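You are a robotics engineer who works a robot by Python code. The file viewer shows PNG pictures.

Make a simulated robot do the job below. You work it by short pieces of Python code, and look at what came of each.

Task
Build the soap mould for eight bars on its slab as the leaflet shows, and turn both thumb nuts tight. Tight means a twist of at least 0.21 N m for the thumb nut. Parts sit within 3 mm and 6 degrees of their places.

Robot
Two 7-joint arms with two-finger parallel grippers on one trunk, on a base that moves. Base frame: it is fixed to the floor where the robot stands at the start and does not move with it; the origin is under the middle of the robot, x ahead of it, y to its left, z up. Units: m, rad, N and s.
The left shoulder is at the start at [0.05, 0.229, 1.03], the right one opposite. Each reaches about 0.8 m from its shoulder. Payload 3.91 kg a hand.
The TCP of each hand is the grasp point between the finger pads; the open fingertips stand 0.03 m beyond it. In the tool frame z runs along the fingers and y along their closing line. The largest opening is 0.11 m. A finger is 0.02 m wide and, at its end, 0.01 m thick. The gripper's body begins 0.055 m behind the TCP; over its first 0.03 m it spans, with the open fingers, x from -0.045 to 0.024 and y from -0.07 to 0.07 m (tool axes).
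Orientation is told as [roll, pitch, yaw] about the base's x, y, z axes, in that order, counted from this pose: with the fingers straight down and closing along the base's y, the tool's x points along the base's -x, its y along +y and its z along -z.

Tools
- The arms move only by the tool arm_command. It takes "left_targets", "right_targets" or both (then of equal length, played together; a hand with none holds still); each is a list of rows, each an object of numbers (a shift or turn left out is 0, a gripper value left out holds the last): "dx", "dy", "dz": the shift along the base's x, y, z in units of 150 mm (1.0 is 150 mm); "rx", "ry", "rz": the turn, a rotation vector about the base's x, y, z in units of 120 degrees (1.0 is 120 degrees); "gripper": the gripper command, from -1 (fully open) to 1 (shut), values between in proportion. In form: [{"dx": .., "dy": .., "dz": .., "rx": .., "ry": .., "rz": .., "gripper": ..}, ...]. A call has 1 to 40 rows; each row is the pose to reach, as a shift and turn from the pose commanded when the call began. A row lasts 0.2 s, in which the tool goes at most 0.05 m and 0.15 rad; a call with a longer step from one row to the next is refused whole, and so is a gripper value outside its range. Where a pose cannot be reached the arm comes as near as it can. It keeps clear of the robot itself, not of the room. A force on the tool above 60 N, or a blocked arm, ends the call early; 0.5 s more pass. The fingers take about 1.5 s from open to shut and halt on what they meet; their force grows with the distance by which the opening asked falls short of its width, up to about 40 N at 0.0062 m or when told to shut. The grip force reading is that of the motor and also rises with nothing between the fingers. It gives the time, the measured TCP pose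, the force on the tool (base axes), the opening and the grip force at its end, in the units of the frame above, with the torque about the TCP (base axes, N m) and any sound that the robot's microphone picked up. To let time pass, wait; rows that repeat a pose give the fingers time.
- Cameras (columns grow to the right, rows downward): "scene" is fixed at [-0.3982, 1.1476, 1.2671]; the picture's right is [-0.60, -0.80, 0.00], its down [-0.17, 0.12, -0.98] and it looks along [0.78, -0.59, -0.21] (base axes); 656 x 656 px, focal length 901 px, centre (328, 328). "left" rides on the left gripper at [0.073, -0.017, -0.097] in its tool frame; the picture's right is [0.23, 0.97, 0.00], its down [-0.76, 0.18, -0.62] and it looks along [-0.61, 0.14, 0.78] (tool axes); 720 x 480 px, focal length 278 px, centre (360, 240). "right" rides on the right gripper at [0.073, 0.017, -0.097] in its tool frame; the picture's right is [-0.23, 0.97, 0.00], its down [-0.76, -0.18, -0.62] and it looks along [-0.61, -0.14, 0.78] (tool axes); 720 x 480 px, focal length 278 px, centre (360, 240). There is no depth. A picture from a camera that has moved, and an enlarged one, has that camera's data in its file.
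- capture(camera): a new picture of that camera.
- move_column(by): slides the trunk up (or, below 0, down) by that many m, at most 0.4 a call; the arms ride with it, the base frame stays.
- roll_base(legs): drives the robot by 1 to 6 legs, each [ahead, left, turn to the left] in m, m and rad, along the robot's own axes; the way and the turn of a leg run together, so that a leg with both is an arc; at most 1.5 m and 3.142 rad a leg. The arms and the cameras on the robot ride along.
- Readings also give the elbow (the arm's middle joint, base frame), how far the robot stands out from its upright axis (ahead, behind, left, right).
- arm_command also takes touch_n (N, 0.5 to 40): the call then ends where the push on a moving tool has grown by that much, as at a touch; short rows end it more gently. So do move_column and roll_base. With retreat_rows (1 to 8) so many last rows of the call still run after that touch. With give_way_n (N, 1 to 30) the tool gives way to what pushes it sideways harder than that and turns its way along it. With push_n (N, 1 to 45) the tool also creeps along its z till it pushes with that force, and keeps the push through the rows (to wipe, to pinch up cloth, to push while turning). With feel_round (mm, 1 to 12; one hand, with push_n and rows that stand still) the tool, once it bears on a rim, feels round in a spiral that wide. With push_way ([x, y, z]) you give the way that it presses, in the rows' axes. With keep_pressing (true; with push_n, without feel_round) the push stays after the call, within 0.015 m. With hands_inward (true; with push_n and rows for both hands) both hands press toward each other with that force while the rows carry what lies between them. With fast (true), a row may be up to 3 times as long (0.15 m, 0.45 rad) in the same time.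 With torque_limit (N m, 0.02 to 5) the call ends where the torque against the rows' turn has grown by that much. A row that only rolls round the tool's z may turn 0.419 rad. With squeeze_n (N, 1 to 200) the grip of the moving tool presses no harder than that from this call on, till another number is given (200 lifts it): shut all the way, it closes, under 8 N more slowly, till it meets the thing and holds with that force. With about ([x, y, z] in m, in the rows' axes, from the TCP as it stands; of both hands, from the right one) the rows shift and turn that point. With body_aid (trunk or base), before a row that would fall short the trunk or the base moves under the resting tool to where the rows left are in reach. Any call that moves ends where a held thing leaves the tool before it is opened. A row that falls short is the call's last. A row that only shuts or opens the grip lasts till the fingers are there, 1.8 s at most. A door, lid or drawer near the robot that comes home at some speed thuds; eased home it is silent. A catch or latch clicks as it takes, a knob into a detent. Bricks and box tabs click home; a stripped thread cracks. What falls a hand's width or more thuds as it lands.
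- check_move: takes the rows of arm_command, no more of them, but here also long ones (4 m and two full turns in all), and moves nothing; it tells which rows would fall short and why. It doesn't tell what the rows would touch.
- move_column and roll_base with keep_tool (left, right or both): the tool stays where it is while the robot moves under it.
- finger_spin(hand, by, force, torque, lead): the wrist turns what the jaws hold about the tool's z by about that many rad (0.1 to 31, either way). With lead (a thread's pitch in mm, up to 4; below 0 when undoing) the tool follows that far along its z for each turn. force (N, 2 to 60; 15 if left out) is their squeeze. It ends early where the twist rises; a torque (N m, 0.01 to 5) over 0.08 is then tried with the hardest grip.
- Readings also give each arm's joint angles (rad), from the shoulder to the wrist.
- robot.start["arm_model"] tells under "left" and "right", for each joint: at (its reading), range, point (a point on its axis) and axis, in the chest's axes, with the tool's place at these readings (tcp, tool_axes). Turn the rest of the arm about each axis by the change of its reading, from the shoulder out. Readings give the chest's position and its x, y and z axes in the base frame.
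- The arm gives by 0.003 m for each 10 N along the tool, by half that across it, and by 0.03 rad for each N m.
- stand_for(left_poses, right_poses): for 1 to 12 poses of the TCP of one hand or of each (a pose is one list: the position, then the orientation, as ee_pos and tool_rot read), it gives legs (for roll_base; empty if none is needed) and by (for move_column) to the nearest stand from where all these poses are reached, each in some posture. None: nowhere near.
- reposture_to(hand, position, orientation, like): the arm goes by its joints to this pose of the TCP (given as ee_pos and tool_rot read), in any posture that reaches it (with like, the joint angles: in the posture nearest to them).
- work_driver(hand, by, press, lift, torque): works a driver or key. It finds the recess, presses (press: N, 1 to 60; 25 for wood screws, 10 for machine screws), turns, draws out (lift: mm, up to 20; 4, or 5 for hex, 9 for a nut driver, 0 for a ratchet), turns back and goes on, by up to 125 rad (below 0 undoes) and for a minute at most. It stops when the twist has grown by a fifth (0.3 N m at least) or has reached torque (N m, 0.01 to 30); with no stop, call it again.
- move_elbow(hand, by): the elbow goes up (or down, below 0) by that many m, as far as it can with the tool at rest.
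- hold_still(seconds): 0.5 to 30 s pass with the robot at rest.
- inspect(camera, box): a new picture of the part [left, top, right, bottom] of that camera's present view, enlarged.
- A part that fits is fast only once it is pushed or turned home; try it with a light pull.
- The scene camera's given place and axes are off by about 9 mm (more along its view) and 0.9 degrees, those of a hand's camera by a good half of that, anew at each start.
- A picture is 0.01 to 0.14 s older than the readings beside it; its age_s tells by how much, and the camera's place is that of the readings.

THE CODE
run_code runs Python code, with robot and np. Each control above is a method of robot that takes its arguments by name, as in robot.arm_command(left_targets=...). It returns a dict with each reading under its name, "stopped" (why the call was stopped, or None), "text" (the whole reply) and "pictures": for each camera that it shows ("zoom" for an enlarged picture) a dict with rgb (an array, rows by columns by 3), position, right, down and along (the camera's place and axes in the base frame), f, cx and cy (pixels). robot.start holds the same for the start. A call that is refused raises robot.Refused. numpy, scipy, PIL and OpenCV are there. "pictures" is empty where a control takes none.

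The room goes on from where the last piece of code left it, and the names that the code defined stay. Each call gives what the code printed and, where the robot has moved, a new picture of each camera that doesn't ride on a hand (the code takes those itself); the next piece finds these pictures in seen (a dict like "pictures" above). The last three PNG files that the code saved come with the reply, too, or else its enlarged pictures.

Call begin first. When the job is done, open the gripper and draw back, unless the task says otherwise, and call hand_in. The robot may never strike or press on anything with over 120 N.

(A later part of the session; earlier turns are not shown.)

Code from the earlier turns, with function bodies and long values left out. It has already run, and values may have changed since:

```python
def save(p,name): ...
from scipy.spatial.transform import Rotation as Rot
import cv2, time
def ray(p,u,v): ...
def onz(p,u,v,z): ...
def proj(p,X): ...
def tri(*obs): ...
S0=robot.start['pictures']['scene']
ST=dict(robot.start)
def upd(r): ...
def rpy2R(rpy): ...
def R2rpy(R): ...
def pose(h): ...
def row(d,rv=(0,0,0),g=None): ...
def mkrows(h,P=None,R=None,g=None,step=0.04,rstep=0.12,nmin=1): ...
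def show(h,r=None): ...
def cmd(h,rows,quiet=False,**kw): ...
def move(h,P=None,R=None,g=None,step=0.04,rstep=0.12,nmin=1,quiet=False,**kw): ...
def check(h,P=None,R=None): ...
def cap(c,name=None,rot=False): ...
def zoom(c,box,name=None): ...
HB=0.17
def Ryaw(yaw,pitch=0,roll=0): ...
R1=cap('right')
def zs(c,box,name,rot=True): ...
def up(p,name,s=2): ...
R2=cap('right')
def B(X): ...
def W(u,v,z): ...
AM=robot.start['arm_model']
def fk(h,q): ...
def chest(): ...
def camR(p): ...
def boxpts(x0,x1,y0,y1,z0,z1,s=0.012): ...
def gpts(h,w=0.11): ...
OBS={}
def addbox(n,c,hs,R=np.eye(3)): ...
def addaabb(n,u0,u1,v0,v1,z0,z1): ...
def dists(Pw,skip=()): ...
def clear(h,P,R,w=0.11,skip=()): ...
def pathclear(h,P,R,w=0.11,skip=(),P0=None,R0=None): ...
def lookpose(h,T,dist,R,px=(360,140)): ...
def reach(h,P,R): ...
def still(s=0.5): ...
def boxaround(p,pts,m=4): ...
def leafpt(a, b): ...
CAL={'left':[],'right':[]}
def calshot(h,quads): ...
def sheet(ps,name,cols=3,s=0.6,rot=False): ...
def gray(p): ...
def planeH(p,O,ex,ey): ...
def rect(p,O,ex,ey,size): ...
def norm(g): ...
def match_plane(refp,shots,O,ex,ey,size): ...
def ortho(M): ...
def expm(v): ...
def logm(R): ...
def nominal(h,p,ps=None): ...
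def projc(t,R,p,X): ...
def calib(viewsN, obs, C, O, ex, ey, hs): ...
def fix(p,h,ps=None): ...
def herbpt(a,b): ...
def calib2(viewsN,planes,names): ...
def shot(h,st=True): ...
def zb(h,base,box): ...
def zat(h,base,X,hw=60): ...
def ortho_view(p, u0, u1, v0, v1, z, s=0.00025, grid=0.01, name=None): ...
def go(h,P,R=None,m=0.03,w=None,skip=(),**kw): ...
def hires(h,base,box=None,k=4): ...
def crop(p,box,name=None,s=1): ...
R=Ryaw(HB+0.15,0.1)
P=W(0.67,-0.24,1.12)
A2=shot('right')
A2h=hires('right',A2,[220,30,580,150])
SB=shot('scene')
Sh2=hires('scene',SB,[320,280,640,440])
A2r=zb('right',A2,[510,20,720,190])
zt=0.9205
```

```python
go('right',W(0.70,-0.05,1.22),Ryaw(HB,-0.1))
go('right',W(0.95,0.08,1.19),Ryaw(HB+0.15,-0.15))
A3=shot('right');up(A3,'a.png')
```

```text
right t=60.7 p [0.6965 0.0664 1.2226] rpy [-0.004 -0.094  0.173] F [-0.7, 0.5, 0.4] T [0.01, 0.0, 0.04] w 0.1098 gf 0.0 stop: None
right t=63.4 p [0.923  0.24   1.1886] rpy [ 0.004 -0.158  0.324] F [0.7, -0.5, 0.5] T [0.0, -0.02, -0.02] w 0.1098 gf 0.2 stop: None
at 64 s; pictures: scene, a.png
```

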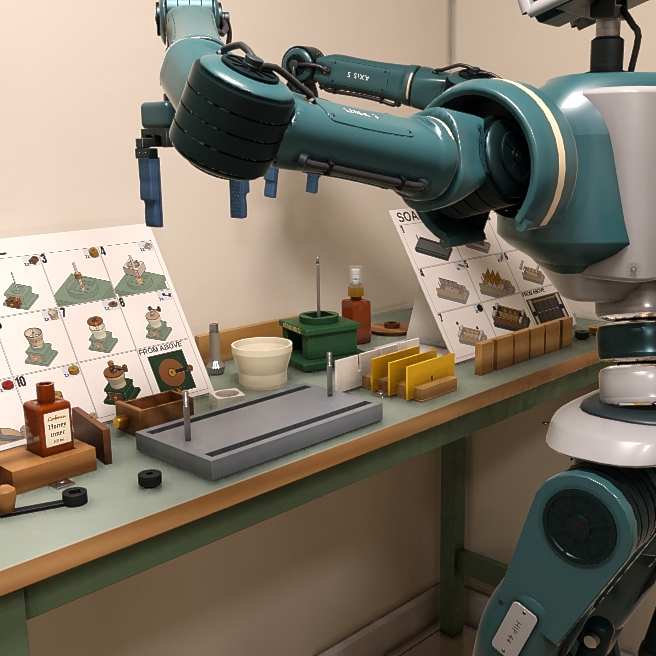

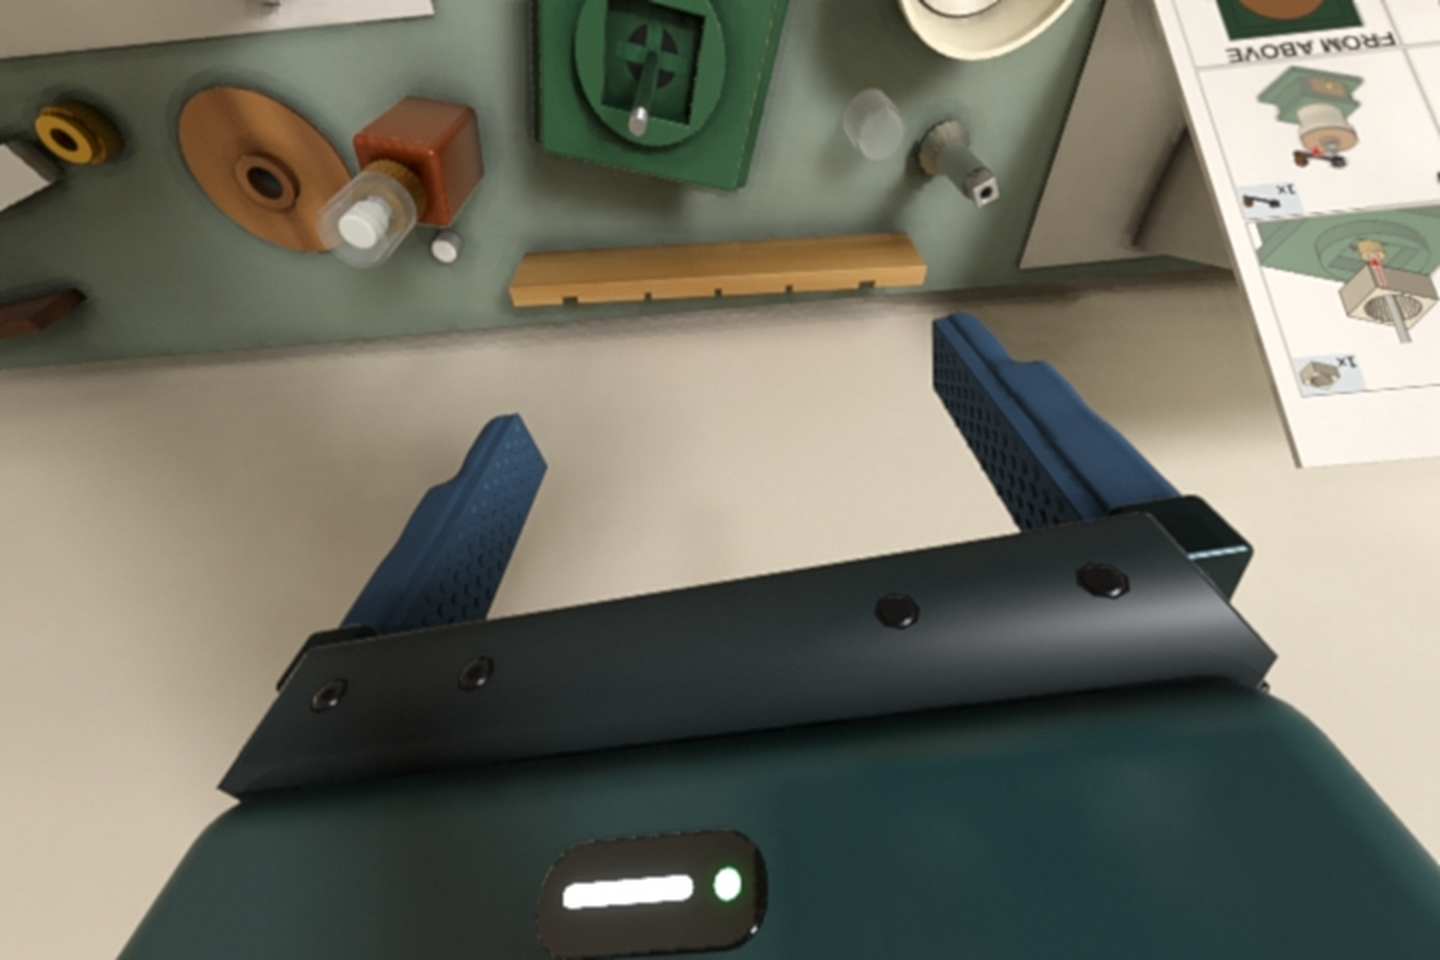

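```python
A3h=hires('right',A3,[200,0,560,200]);save(A3h,'a.png');print(A3h['rgb'].shape)
A3z=zb('right',A3,[0,110,180,230]);save(A3z,'b.png')
```

```text
(960, 1440, 3)
at 64 s; pictures: a.png, b.png
```

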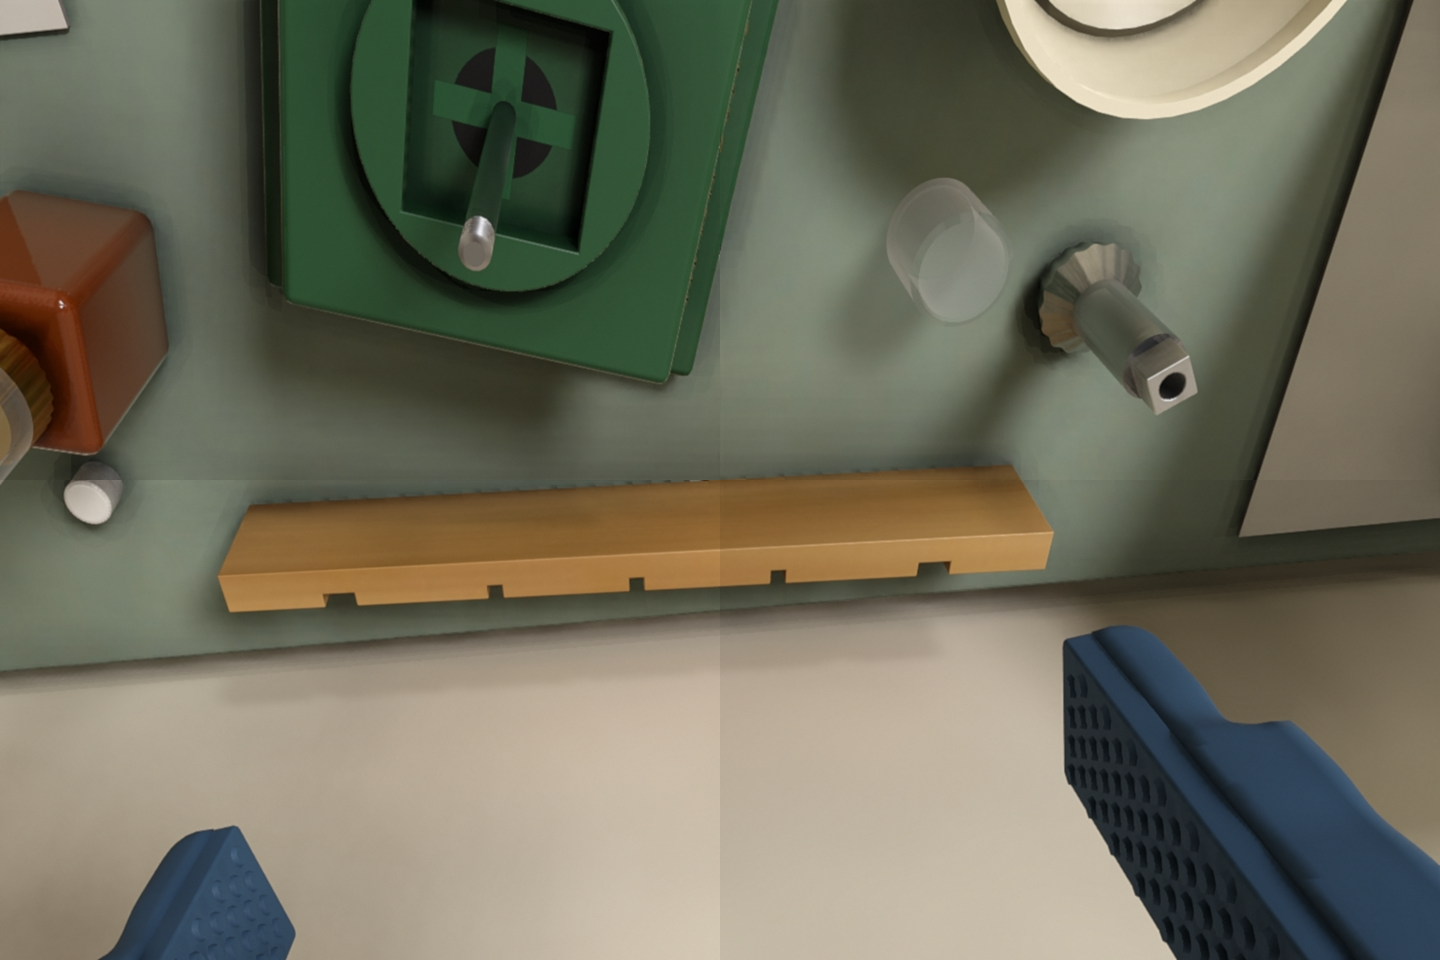

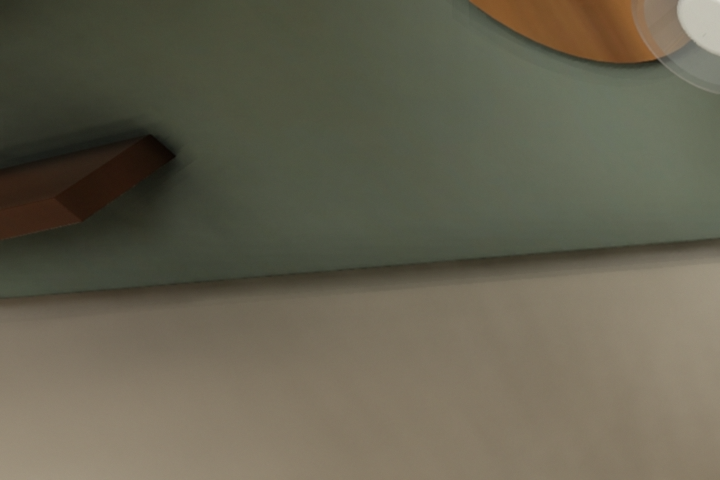

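```python
ZB=0.861
for n,uv,z in [('Rf',(219,575),.9147),('Rb',(230,612),.9147),('Lf',(1053,531),.9147),('Lb',(1045,568),.9147),('Rfb',(249,505),ZB),('Lfb',(1012,464),ZB),('edge',(0,670),ZB),('edge',(720,609),ZB),('edge',(1300,563),ZB),('millbase',(690,375),0.875),('millbase',(270,285),0.875),('cap',(945,235),ZB),('burr',(1088,298),ZB),('stand',(1240,536),ZB),('small',(100,483),ZB),('bottle',(168,350),ZB)]:
    print(n,B(onz(A3h,*uv,z)))
for n,uv,z in [('e1',(150,134),ZB),('e2',(176,156),ZB),('edge',(0,297),ZB),('edge',(720,238),ZB)]: print(n,B(onz(A3z,*uv,z)))
print('rod',B(tri((A3h,478,245),(SB,318,258))[0]),'burrtop',B(tri((A3h,1172,385),(SB,213.5,324))[0]),'milltop',B(onz(A3h,668,383,0.935)),B(onz(A3h,286,300,0.935)))
print('spray',B(tri((A3,180,113),(SB,355,266))[0]))
```

```text
Rf [ 1.0372 -0.0631  0.9147]
Rb [ 1.0512 -0.0643  0.9147]
Lf [1.0514 0.2246 0.9147]
Lb [1.0651 0.2243 0.9147]
Rfb [ 1.0374 -0.0637  0.861 ]
Lfb [1.0514 0.2247 0.861 ]
edge [ 1.0954 -0.1905  0.861 ]
edge [1.0997 0.1127 0.861 ]
edge [1.1045 0.3498 0.861 ]
millbase [1.0028 0.1044 0.875 ]
millbase [ 0.9626 -0.0279  0.875 ]
cap [0.9731 0.1906 0.861 ]
burr [0.9966 0.2417 0.861 ]
stand [1.0899 0.3213 0.861 ]
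small [ 1.0237 -0.1151  0.861 ]
bottle [ 0.9821 -0.0725  0.861 ]
e1 [ 1.0285 -0.4116  0.861 ]
e2 [ 1.0379 -0.4102  0.861 ]
edge [ 1.09   -0.5396  0.861 ]
edge [ 1.0954 -0.2251  0.861 ]
rod [0.9148 0.0584 1.0479] burrtop [0.9926 0.2374 0.9482] milltop [0.9829 0.0949 0.935 ] [ 0.9512 -0.008   0.935 ]
spray [ 0.9519 -0.0802  1.0133]
at 64 s; pictures: none, as the robot has not moved
```

```python
sheet([CAL['left'][5]['shots'][0],CAL['left'][6]['shots'][0]],'a.png',cols=2,s=1)
SB=shot('scene')
ax=np.array(ST['robot x, y, heading'][:2])
for n,uv in dict(pelvis=(547,440),hip=(530,510),thigh=(474,650),chest=(498,225),waist=(598,370)).items():
    o,d=ray(SB,*uv); t=((ax-o[:2])@d[:2])/(d[:2]@d[:2]); X=o+d*t; print(n,B(X),np.linalg.norm(X[:2]-ax))
zb('scene',S0,[410,550,530,656]); 
save(zb('scene',SB,[380,540,500,656]),'b.png')
print(B(onz(fix(R2,'right'),226,0,0)))
```

```text
pelvis [0.3657 0.204  0.8748] 0.07532234583440053
hip [0.381  0.2145 0.7773] 0.09381059167440586
thigh [0.4351 0.258  0.5706] 0.16281347144033212
chest [0.4202 0.2449 1.1514] 0.14311013410953152
waist [0.3151 0.1743 0.9705] 0.016598084474038145
[-0.0307 -0.5701  0.    ]
at 64 s; pictures: a.png, b.png
```

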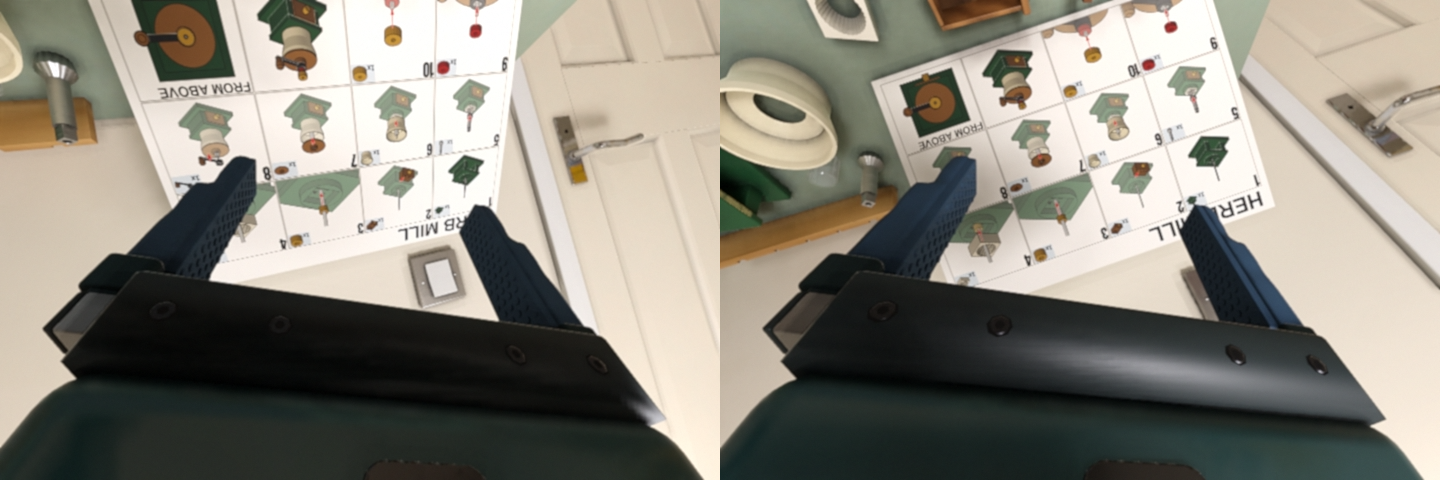

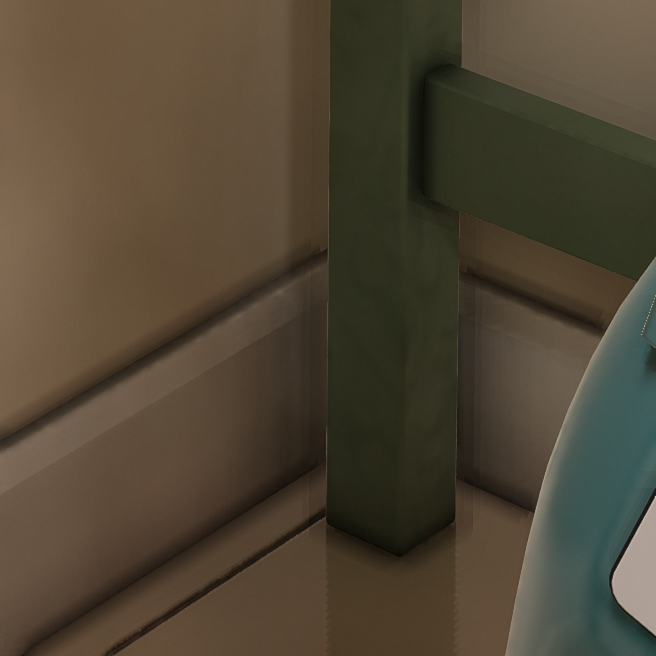

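```python
c5=fix(CAL['left'][5]['shots'][0],'left',CAL['left'][5]['pose']);c6=fix(CAL['left'][6]['shots'][0],'left',CAL['left'][6]['pose'])
X,e=tri((c5,406,255),(c6,461,269.5));print('switch',B(X),e)
def tri2(*obs):
    A=np.zeros((2,2));b=np.zeros(2)
    for p,u,v in obs:
        o,d=ray(p,u,v);d=d[:2]/np.linalg.norm(d[:2]);M=np.eye(2)-np.outer(d,d);A+=M;b+=M@o[:2]
    return B(np.r_[np.linalg.solve(A,b),0])
R1f=fix(R1,'right')
print('corner',tri2((SB,452,100),(R1f,150,290)))
zs_=zb('scene',SB,[380,540,500,656])
for uv in [(20,655),(320,463),(460,480),(530,512)]: print('skirt',B(onz(zs_,*uv,0)))
# gripper of the left hand from the scene camera
go('left',W(0.72,0.50,1.08),Ryaw(HB+np.pi/4,0),g=0.3)
still(1.0);SB=shot('scene');P,R=pose('left')
G=zat('scene',SB,P+[0,0,0.09],110)
def draw(p,segs,name=None,col=(255,0,0)):
    im=np.ascontiguousarray(np.asarray(p['rgb']).astype(np.uint8)).copy()
    for a,b in segs:
        a=proj(p,a)-.5;b=proj(p,b)-.5
        cv2.line(im,tuple(np.round(a*16).astype(int)),tuple(np.round(b*16).astype(int)),col,1,cv2.LINE_AA,4)
    q=dict(p);q['rgb']=im
    if name: save(q,name)
    return q
def boxsegs(x0,x1,y0,y1,z0,z1,P=np.zeros(3),R=np.eye(3)):
    c=[np.array([x,y,z]) for x in(x0,x1) for y in(y0,y1) for z in(z0,z1)]
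    return [(P+R@c[i],P+R@c[j]) for i in range(8) for j in range(i) if bin(i^j).count('1')==1]
w=ST['left_width']
draw(G,boxsegs(-.045,.024,-.06,.06,-.085,-.055,P,R)+boxsegs(-.01,.01,w/2,w/2+.01,-.055,.03,P,R),'a.png');print(w)
```

```text
switch [1.1271 0.6166 1.1409] [0.0026, 0.0026]
corner [ 1.0424 -0.5136  0.    ]
skirt [ 1.0994 -0.3328  0.    ]
skirt [ 1.0966 -0.5533  0.    ]
skirt [ 1.0377 -0.5856  0.    ]
skirt [ 0.9967 -0.5843  0.    ]
left t=65.8 p [0.6262 0.6126 1.0814] rpy [0.004 0.005 0.954] F [-0.9, -0.3, -0.2] T [-0.03, -0.02, 0.02] w 0.0383 gf 0.2 stop: None
0.0383
at 67 s; pictures: scene, a.png
```

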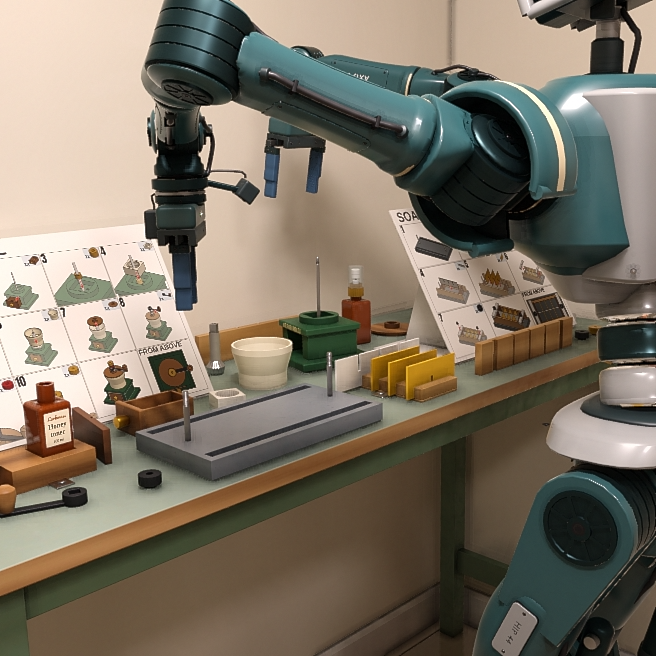

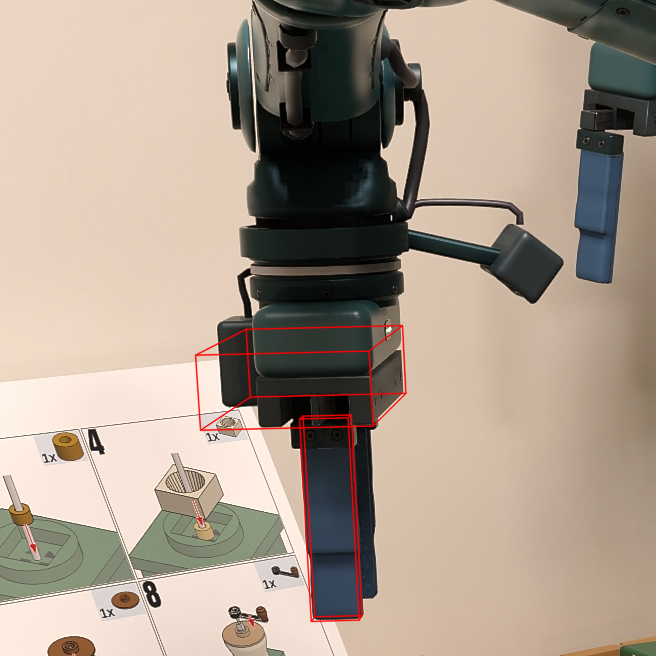

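```python
go('left',W(0.70,0.50,1.08),Ryaw(-0.75,0))
still(1.0);SB=shot('scene');P,R=pose('left')
G=zat('scene',SB,P+[0,0,0.09],110)
draw(G,boxsegs(-.024,.024,-.06,.06,-.085,-.055,P,R)+boxsegs(-.01,.01,w/2,w/2+.01,-.055,.03,P,R),'a.png');print(w)
GP,GR=P,R
```

```text
Traceback (most recent call last):
  File "code39", line 2, in <module>
    go('left',W(0.70,0.50,1.08),Ryaw(-0.75,0))
    ~~^^^^^^^^^^^^^^^^^^^^^^^^^^^^^^^^^^^^^^^^
  File "code28", line 29, in go
    if pc[0]<m or 'every row' not in t: raise Exception('no go %s %s'%(pc,t))
                                        ^^^^^^^^^^^^^^^^^^^^^^^^^^^^^^^^^^^^^
Exception: no go (0.08, 'low') left hand would fall short: row 13, 14, 15 (row 13: joint 1, 7 at its end (1 is at the shoulder); short by 0.001 m and 0.105 rad; another posture of the arm reaches the last pose; with body_aid the robot looks for a place from which the rows are in reach)
at 67 s; pictures: scene
```

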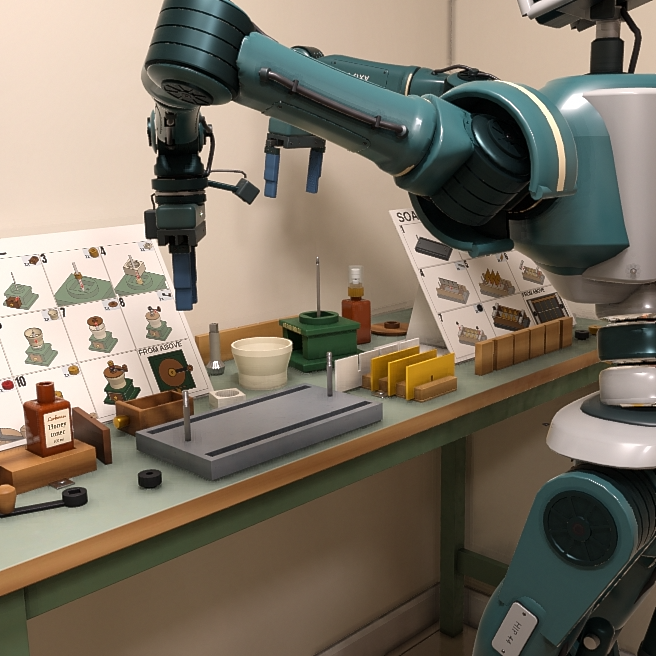

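```python
print(ST['left_joint angles'])
go('left',W(0.68,0.50,1.10),Ryaw(2.35,0))
still(1.0);SB=shot('scene');P,R=pose('left')
G=zat('scene',SB,P+[0,0,0.09],110)
draw(G,boxsegs(-.024,.024,-.06,.06,-.085,-.055,P,R)+boxsegs(-.01,.01,w/2,w/2+.01,-.055,.03,P,R),'a.png');print(w)
GP,GR=P,R
```

```text
[-0.714, 2.112, 0.63, 1.892, -1.225, 1.311, -1.733]
left t=69.5 p [0.5847 0.6104 1.0993] rpy [-0.002 -0.001  2.357] F [0.3, 0.4, 0.1] T [0.03, 0.0, -0.01] w 0.0383 gf 0.0 stop: None
0.0383
at 71 s; pictures: scene, a.png
```

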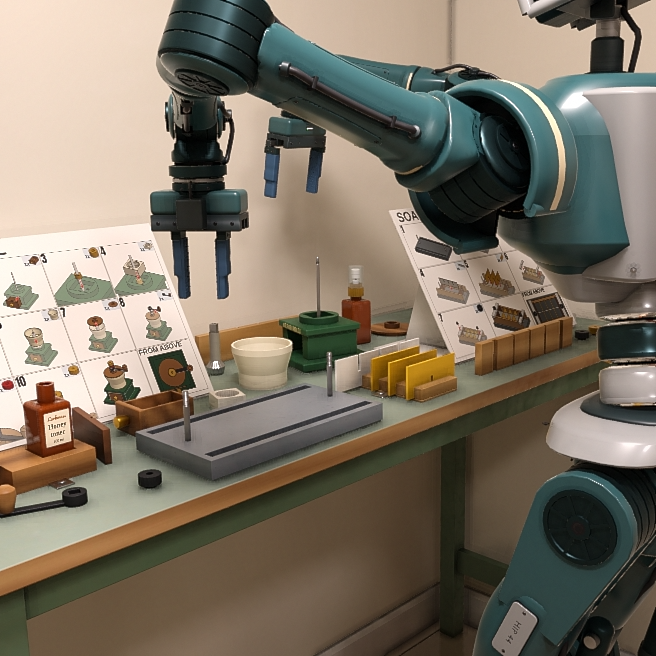

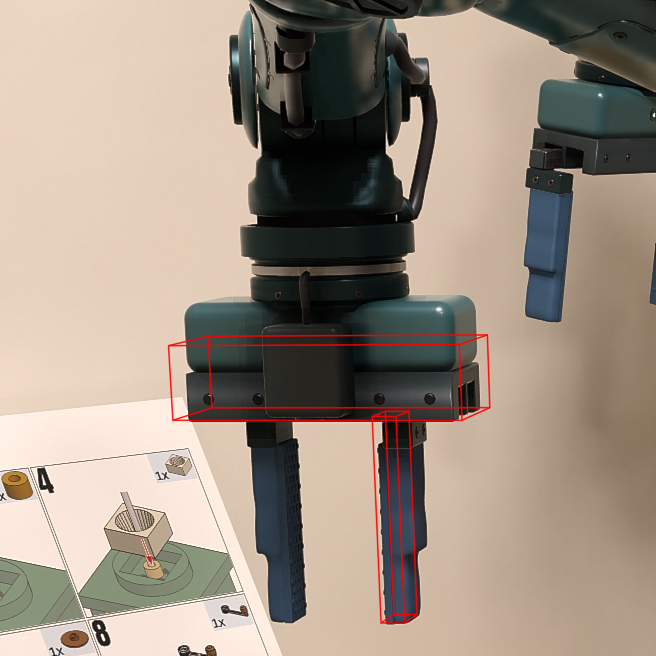

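```python
def gpts(h,w=0.11):
    sy=0.017 if h=='right' else -0.017
    return np.vstack([boxpts(-.01,.01,w/2,w/2+.0105,0,.03,.008),boxpts(-.01,.01,-w/2-.0105,-w/2,0,.03,.008),boxpts(-.011,.011,w/2,w/2+.015,-.062,0),boxpts(-.011,.011,-w/2-.015,-w/2,-.062,0),
      boxpts(-.024,.024,-.056,.056,-.105,-.055),boxpts(-.045,-.024,-.02,.02,-.097,-.055),boxpts(-.028,.028,-.028,.028,-.21,-.105),boxpts(-.037,.037,-.015,.015,-.21,-.105),boxpts(-.015,.015,-.037,.037,-.21,-.105),boxpts(.066,.103,sy-.02,sy+.02,-.135,-.093),boxpts(.03,.07,sy-.015,sy+.015,-.14,-.115)])
Rz=lambda a:Rot.from_euler('z',a).as_matrix()
addbox('back',[1.117+0.25,0,1.5],[0.25,3,1.5],Rz(-0.0165));addbox('rwall',[1.0,-0.594-0.25,1.5],[3,0.25,1.5],Rz(-0.0165))
addbox('bench',[0.838,0.16,0.81],[0.262,0.72,0.051],Rz(-0.0165))
for k in('low','mill','rod','spray'): OBS.pop(k)
addbox('mill',[0.915,0.058,0.90],[0.065,0.065,0.048],Rz(-0.29));addaabb('rod',0.910,0.920,0.053,0.063,0.87,1.05);addaabb('spray',0.925,0.985,-0.11,-0.05,0.86,1.015)
addaabb('burr',0.978,1.012,0.222,0.258,0.86,0.95);addaabb('bowl',0.83,0.94,0.18,0.30,0.86,0.935);addaabb('rack',0.60,0.76,-0.01,0.21,0.86,0.917)
addbox('slab',[0.686,0.403,0.875],[0.08,0.155,0.013],Rz(-0.0165));addaabb('studL',0.684,0.693,0.527,0.536,0.88,0.954);addaabb('studR',0.680,0.689,0.269,0.278,0.88,0.954)
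addbox('S1',[0.6356,-0.1858,0.888],[0.007,0.1445,0.027],Rz(-0.031));addbox('S2',[1.0512,0.0804,0.888],[0.007,0.1445,0.027],Rz(-0.049))
addaabb('drawer',0.79,0.865,0.43,0.56,0.86,0.90)
addaabb('stand',0.707,0.90,-0.497,-0.063,0.86,0.865)
def armdist(h,q=None,c=None,Rc=None,skip=()):
    if q is None: q=ST[h+'_joint angles']
    if c is None: c,Rc=chest()
    t,Rt,pts,_=fk(h,q);pts=c+pts@Rc.T
    out=[]
    for nm,a,b,r in[('upper',pts[1],pts[3],0.052),('elbow',pts[3],pts[3],0.068),('fore',pts[3],pts[5],0.043),('wrist',pts[5],pts[5],0.045)]:
        d=dists(a+np.outer(np.linspace(0,1,16),b-a),skip);n=min(d,key=d.get);out.append((round(d[n]-r,3),nm,n))
    return min(out)
def jac(h,q):
    t,Rt,pts,axs=fk(h,q); return t,Rt,np.vstack([np.cross(axs,t-pts).T,axs.T])
def ik(h,P,R,q0,c,Rc,it=60):
    Pl=Rc.T@(P-c);Rl=Rc.T@R;q=np.array(q0,float);rg=np.array(AM[h]['range'])
    for _ in range(it):
        t,Rt,J=jac(h,q);e=np.r_[Pl-t,logm(Rl@Rt.T)*0.3];J[3:]*=0.3
        if np.linalg.norm(e)<2e-4: return q,True
        dq=J.T@np.linalg.solve(J@J.T+1e-4*np.eye(6),e);dq*=min(1,0.4/np.abs(dq).max())
        q=np.clip(q+dq,rg[:,0]+0.03,rg[:,1]-0.03)
    return q,False
def predict(h,P,R,n=12):
    P0,R0=pose(h);q=np.array(ST[h+'_joint angles']);c,Rc=chest();rv=logm(R@R0.T);worst=[]
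    for s in np.linspace(0,1,n+1)[1:]:
        q,ok=ik(h,P0+(P-P0)*s,expm(rv*s)@R0,q,c,Rc);worst.append(armdist(h,q))
    return min(worst),ok,q
def go(h,P,R=None,m=0.03,w=None,skip=(),ma=0.04,**kw):
    if R is None: R=pose(h)[1]
    P=np.array(P,float)
    pc=pathclear(h,P,R,w or ST[h+'_width'],skip); t=reach(h,P,R); pa=predict(h,P,R)
    if pc[0]<m or 'every row' not in t or pa[0][0]<ma: raise Exception('no go %s %s %s'%(pc,pa[:2],t))
    r=move(h,P,R,**kw)
    if not kw.get('quiet'): print('   B',B(pose(h)[0]),'arm',armdist(h),'q',ST[h+'_joint angles'])
    return r
go('left',W(0.60,0.52,1.15),Ryaw(HB+0.8,0))
go('right',W(0.70,-0.05,1.22),Ryaw(HB,-0.1))
go('right',W(0.68,-0.48,1.12),Ryaw(HB-0.1,-0.25))
A4=shot('right');up(A4,'a.png')
```

```text
left t=73.3 p [0.5043 0.6124 1.1503] rpy [-0.008 -0.001  0.967] F [0.1, 0.5, -0.1] T [0.0, -0.03, -0.01] w 0.0383 gf 0.1 stop: None
   B [0.6006 0.5183 1.1503] arm (0.307, 'fore', 'toner') q [-0.113, 1.662, 0.503, 2.243, -1.253, 1.806, -1.597]
right t=75.7 p [0.6949 0.0692 1.2209] rpy [-0.002 -0.095  0.168] F [0.6, 0.8, -0.8] T [0.01, 0.0, 0.0] w 0.1098 gf 0.1 stop: None
   B [ 0.6966 -0.0494  1.2209] arm (0.226, 'elbow', 'rwall') q [2.274, 0.883, -1.822, 1.93, -1.138, 1.653, -2.131]
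Traceback (most recent call last):
  File "code41", line 49, in <module>
    go('right',W(0.68,-0.48,1.12),Ryaw(HB-0.1,-0.25))
    ~~^^^^^^^^^^^^^^^^^^^^^^^^^^^^^^^^^^^^^^^^^^^^^^^
  File "code41", line 43, in go
    if pc[0]<m or 'every row' not in t or pa[0][0]<ma: raise Exception('no go %s %s %s'%(pc,pa[:2],t))
                                                       ^^^^^^^^^^^^^^^^^^^^^^^^^^^^^^^^^^^^^^^^^^^^^^^
Exception: no go (0.038, 'rwall') ((0.068, 'wrist', 'rwall'), False) right hand would fall short: row 10, 11, 12 (row 10: joint 7 at its end (1 is at the shoulder); short by 0.027 m and 0.0 rad; another posture of the arm reaches the last pose; with body_aid the robot looks for a place from which the rows are in reach)
at 76 s; pictures: scene
```

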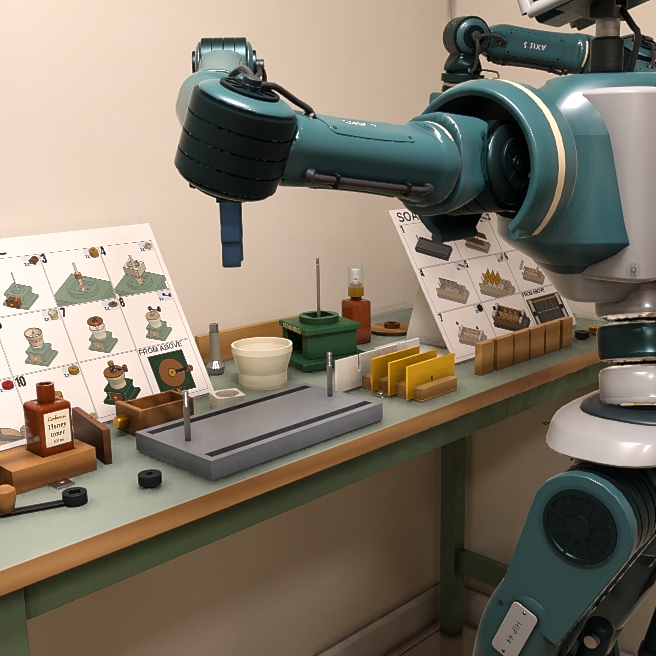

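```python
go('right',W(0.70,-0.47,1.14),Ryaw(HB-0.65,-0.2,0.0))
A4=shot('right');up(A4,'a.png')
```

```text
right t=78.5 p [ 0.771  -0.3465  1.1427] rpy [ 0.003 -0.202 -0.48 ] F [-0.4, 0.4, -0.5] T [-0.02, 0.01, 0.0] w 0.1098 gf 0.0 stop: None
   B [ 0.7013 -0.4719  1.1427] arm (0.094, 'wrist', 'rwall') q [2.19, 1.454, -1.953, 1.269, -1.658, 1.63, -2.712]
at 79 s; pictures: scene, a.png
```

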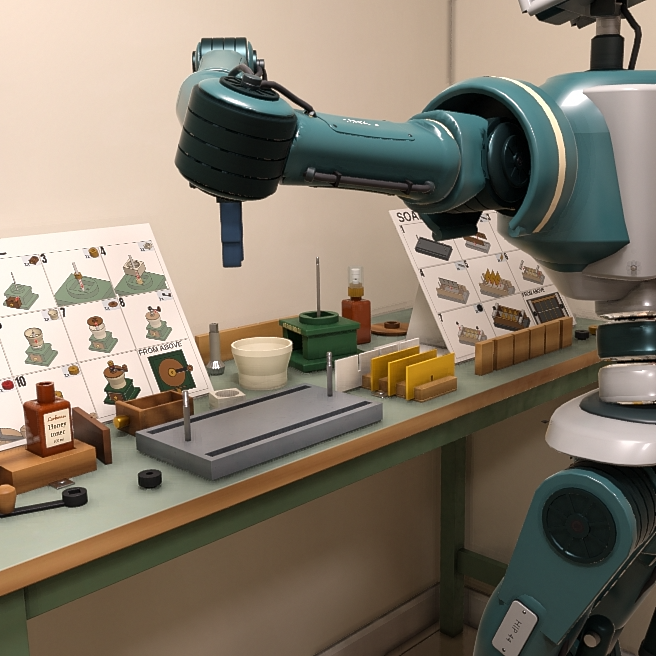

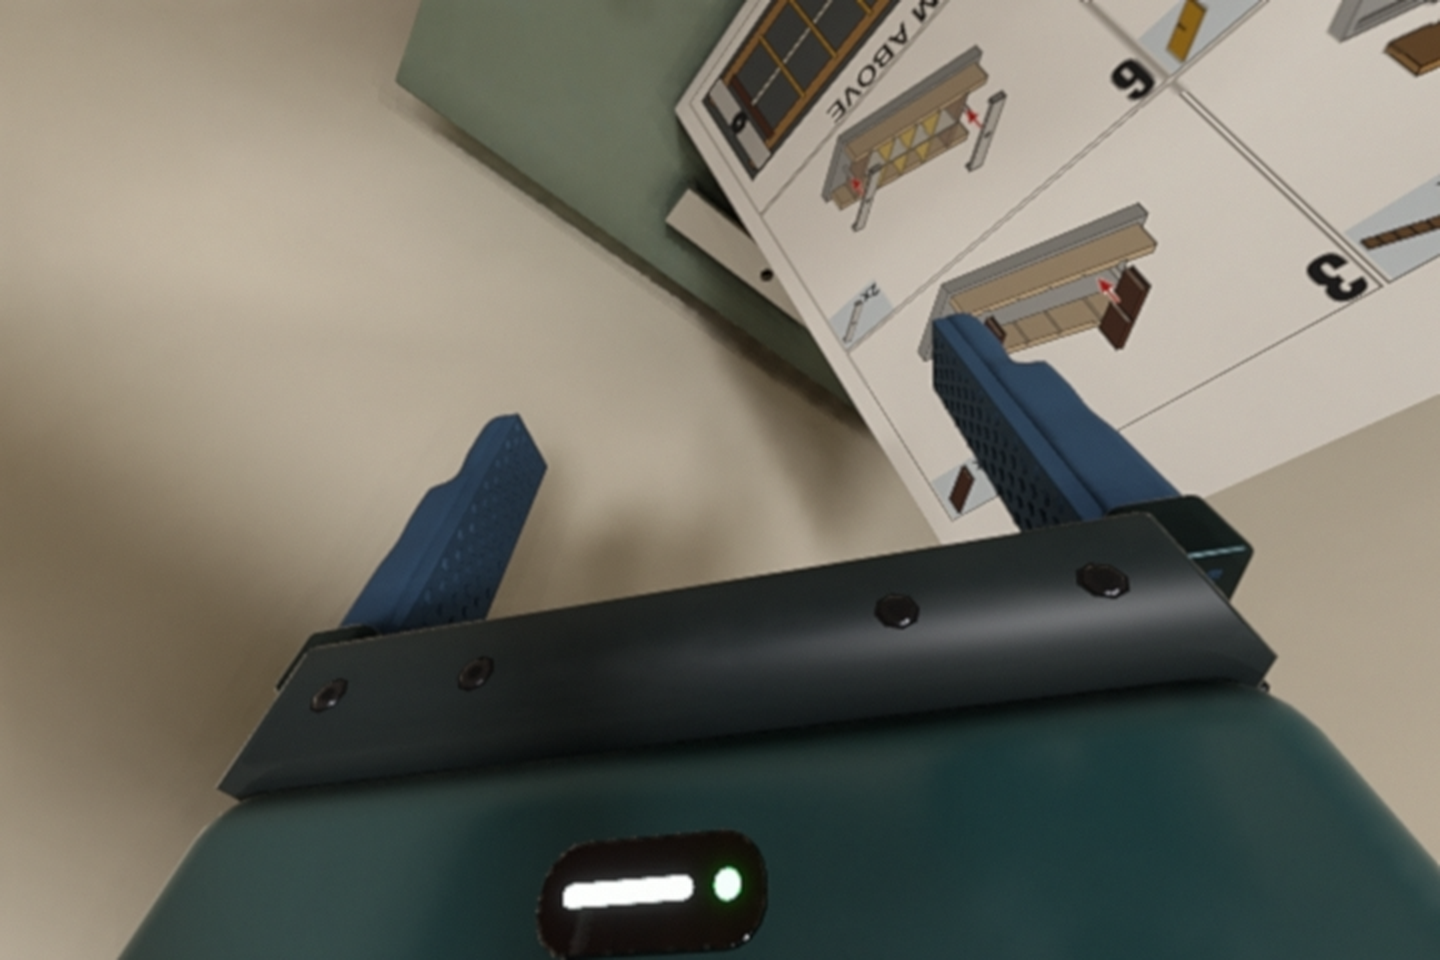

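```python
A4z=zb('right',A4,[300,40,480,220]);save(A4z,'b.png')
for n,uv,z in [('c1',(344.5,94),.877),('c2',(333,110.5),.877),('hole',(383,137),.877),('corner',(198.5,40),ZB),('edge',(420,206),ZB),('leafBR',(338,54),ZB)]: print(n,B(onz(A4,*uv,z)))
go('right',W(0.72,-0.35,1.25),Ryaw(HB-1.0,-0.1,0.0))
P=W(0.93,-0.30,1.24);R=Ryaw(HB-1.57,0.0,0.35)
print(B(R[:,2]),reach('right',P,R),predict('right',P,R))
```

```text
c1 [ 0.7252 -0.5111  0.877 ]
c2 [ 0.7257 -0.5358  0.877 ]
hole [ 0.8    -0.5236  0.877 ]
corner [ 0.5719 -0.5686  0.861 ]
edge [ 0.952  -0.5869  0.861 ]
leafBR [ 0.6974 -0.4858  0.861 ]
right t=80.5 p [ 0.7715 -0.2215  1.2502] rpy [-0.002 -0.101 -0.833] F [-1.1, 1.1, -0.1] T [0.0, -0.04, -0.03] w 0.1098 gf 0.0 stop: None
   B [ 0.7229 -0.3488  1.2502] arm (0.168, 'elbow', 'rwall') q [2.325, 1.204, -1.899, 1.347, -1.496, 1.957, -2.049]
[ 0.3429  0.0003 -0.9394] every row is in reach ((0.174, 'elbow', 'rwall'), True, array([ 1.9857,  0.6246, -1.8288,  0.4847, -1.3484,  1.5162, -1.7331]))
at 81 s; pictures: scene, b.png
```

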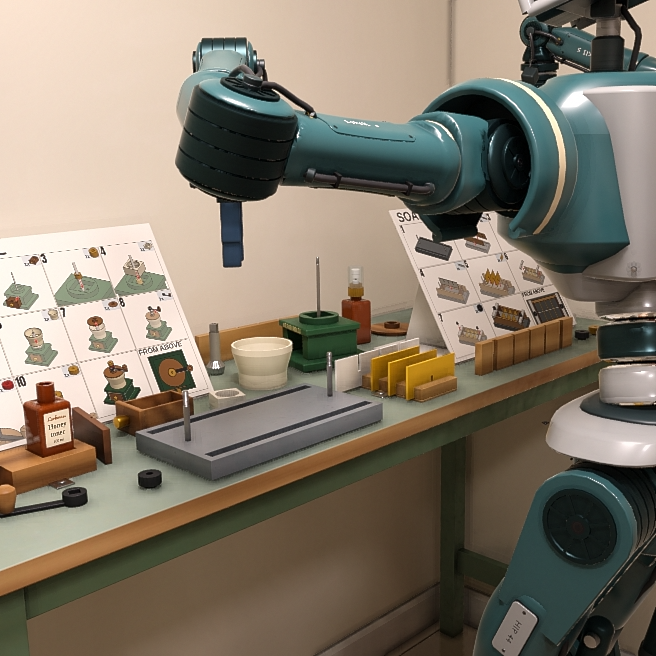

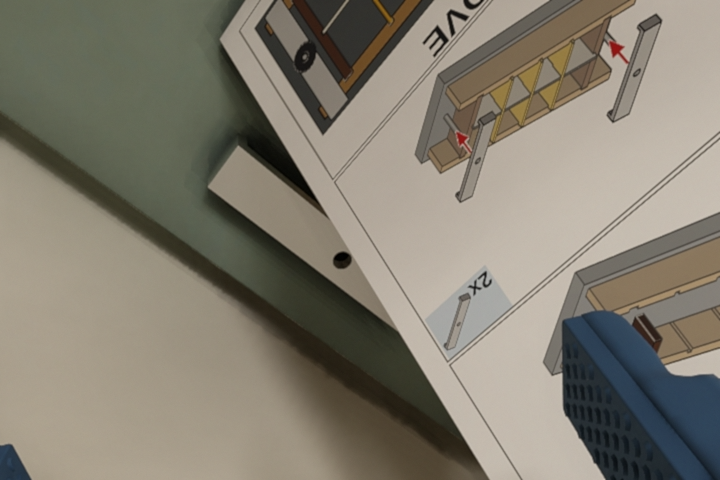

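```python
go('right',P,R)
A5=shot('right');up(A5,'a.png')
```

```text
right t=82.2 p [ 0.9651 -0.1379  1.2427] rpy [ 0.349  0.001 -1.401] F [0.3, 0.4, -0.4] T [0.02, 0.0, -0.01] w 0.1098 gf 0.0 stop: None
   B [ 0.9279 -0.2992  1.2427] arm (0.204, 'wrist', 'back') q [1.988, 0.639, -1.812, 0.51, -1.365, 1.522, -1.721]
at 83 s; pictures: scene, a.png
```

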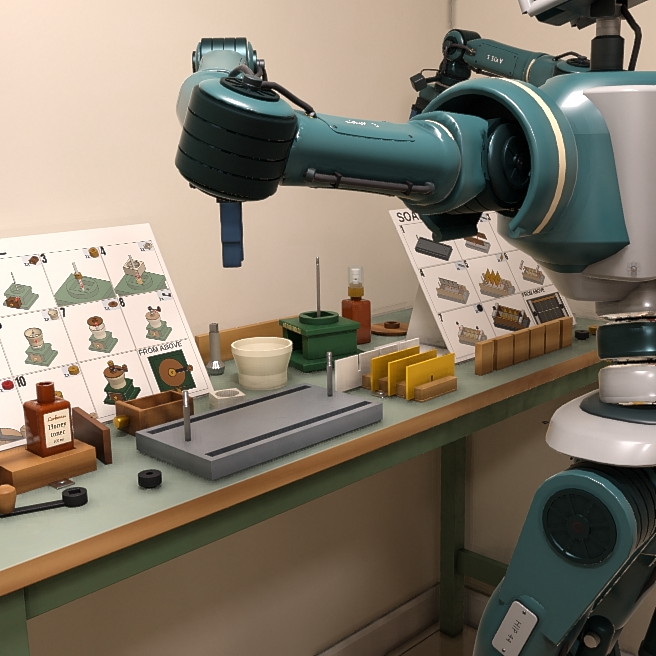

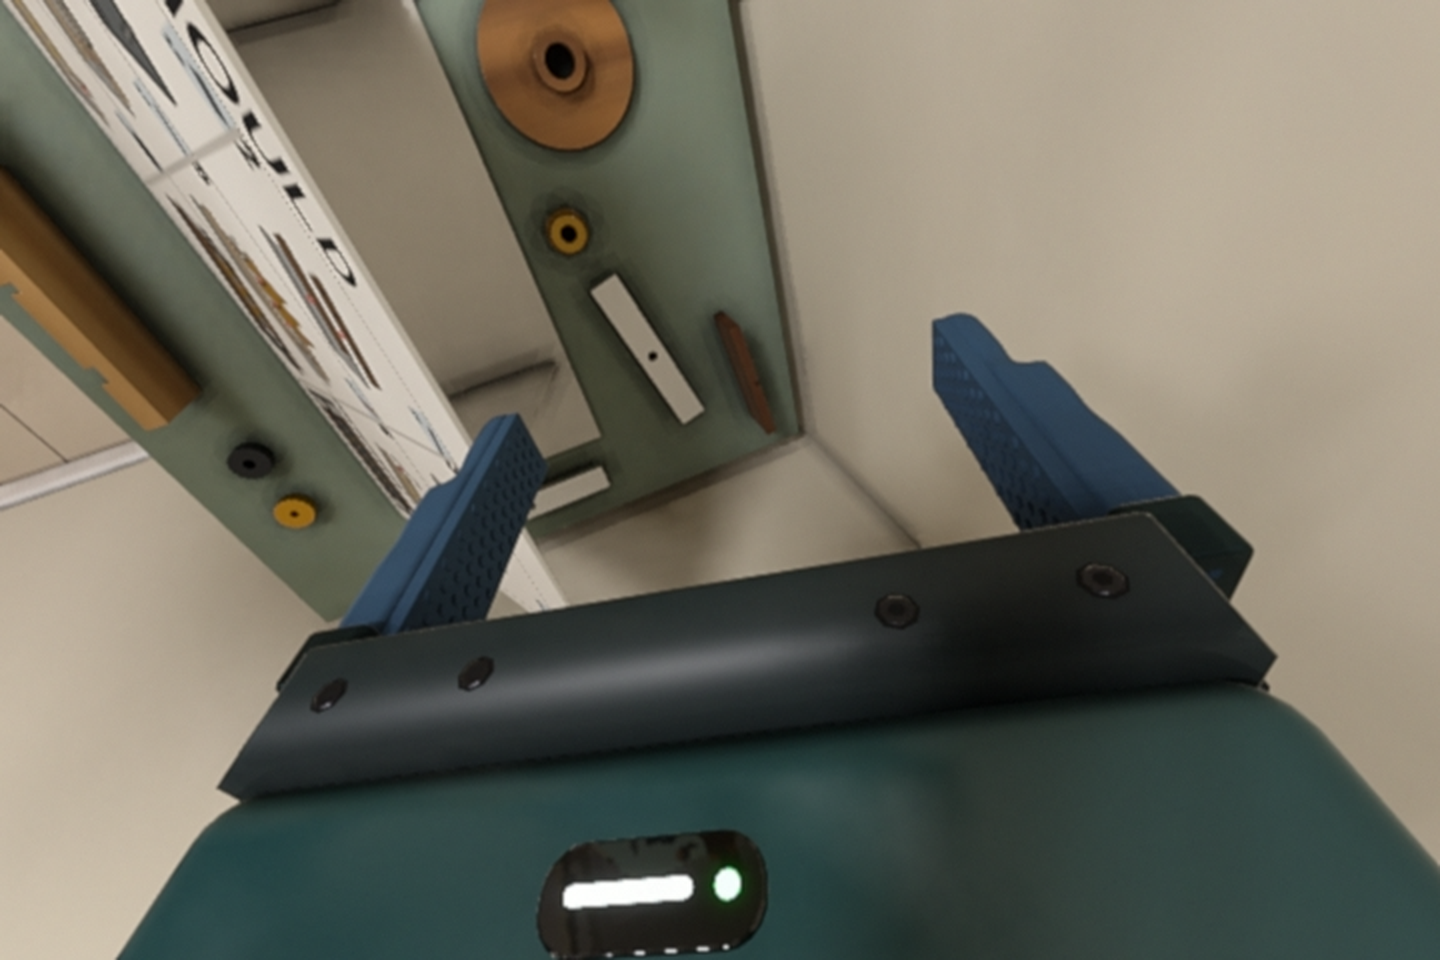

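```python
A5h=hires('right',A5,[245,100,485,260],k=6);save(A5h,'a.png');print(A5h['rgb'].shape)
```

```text
(960, 1440, 3)
at 83 s; pictures: a.png
```

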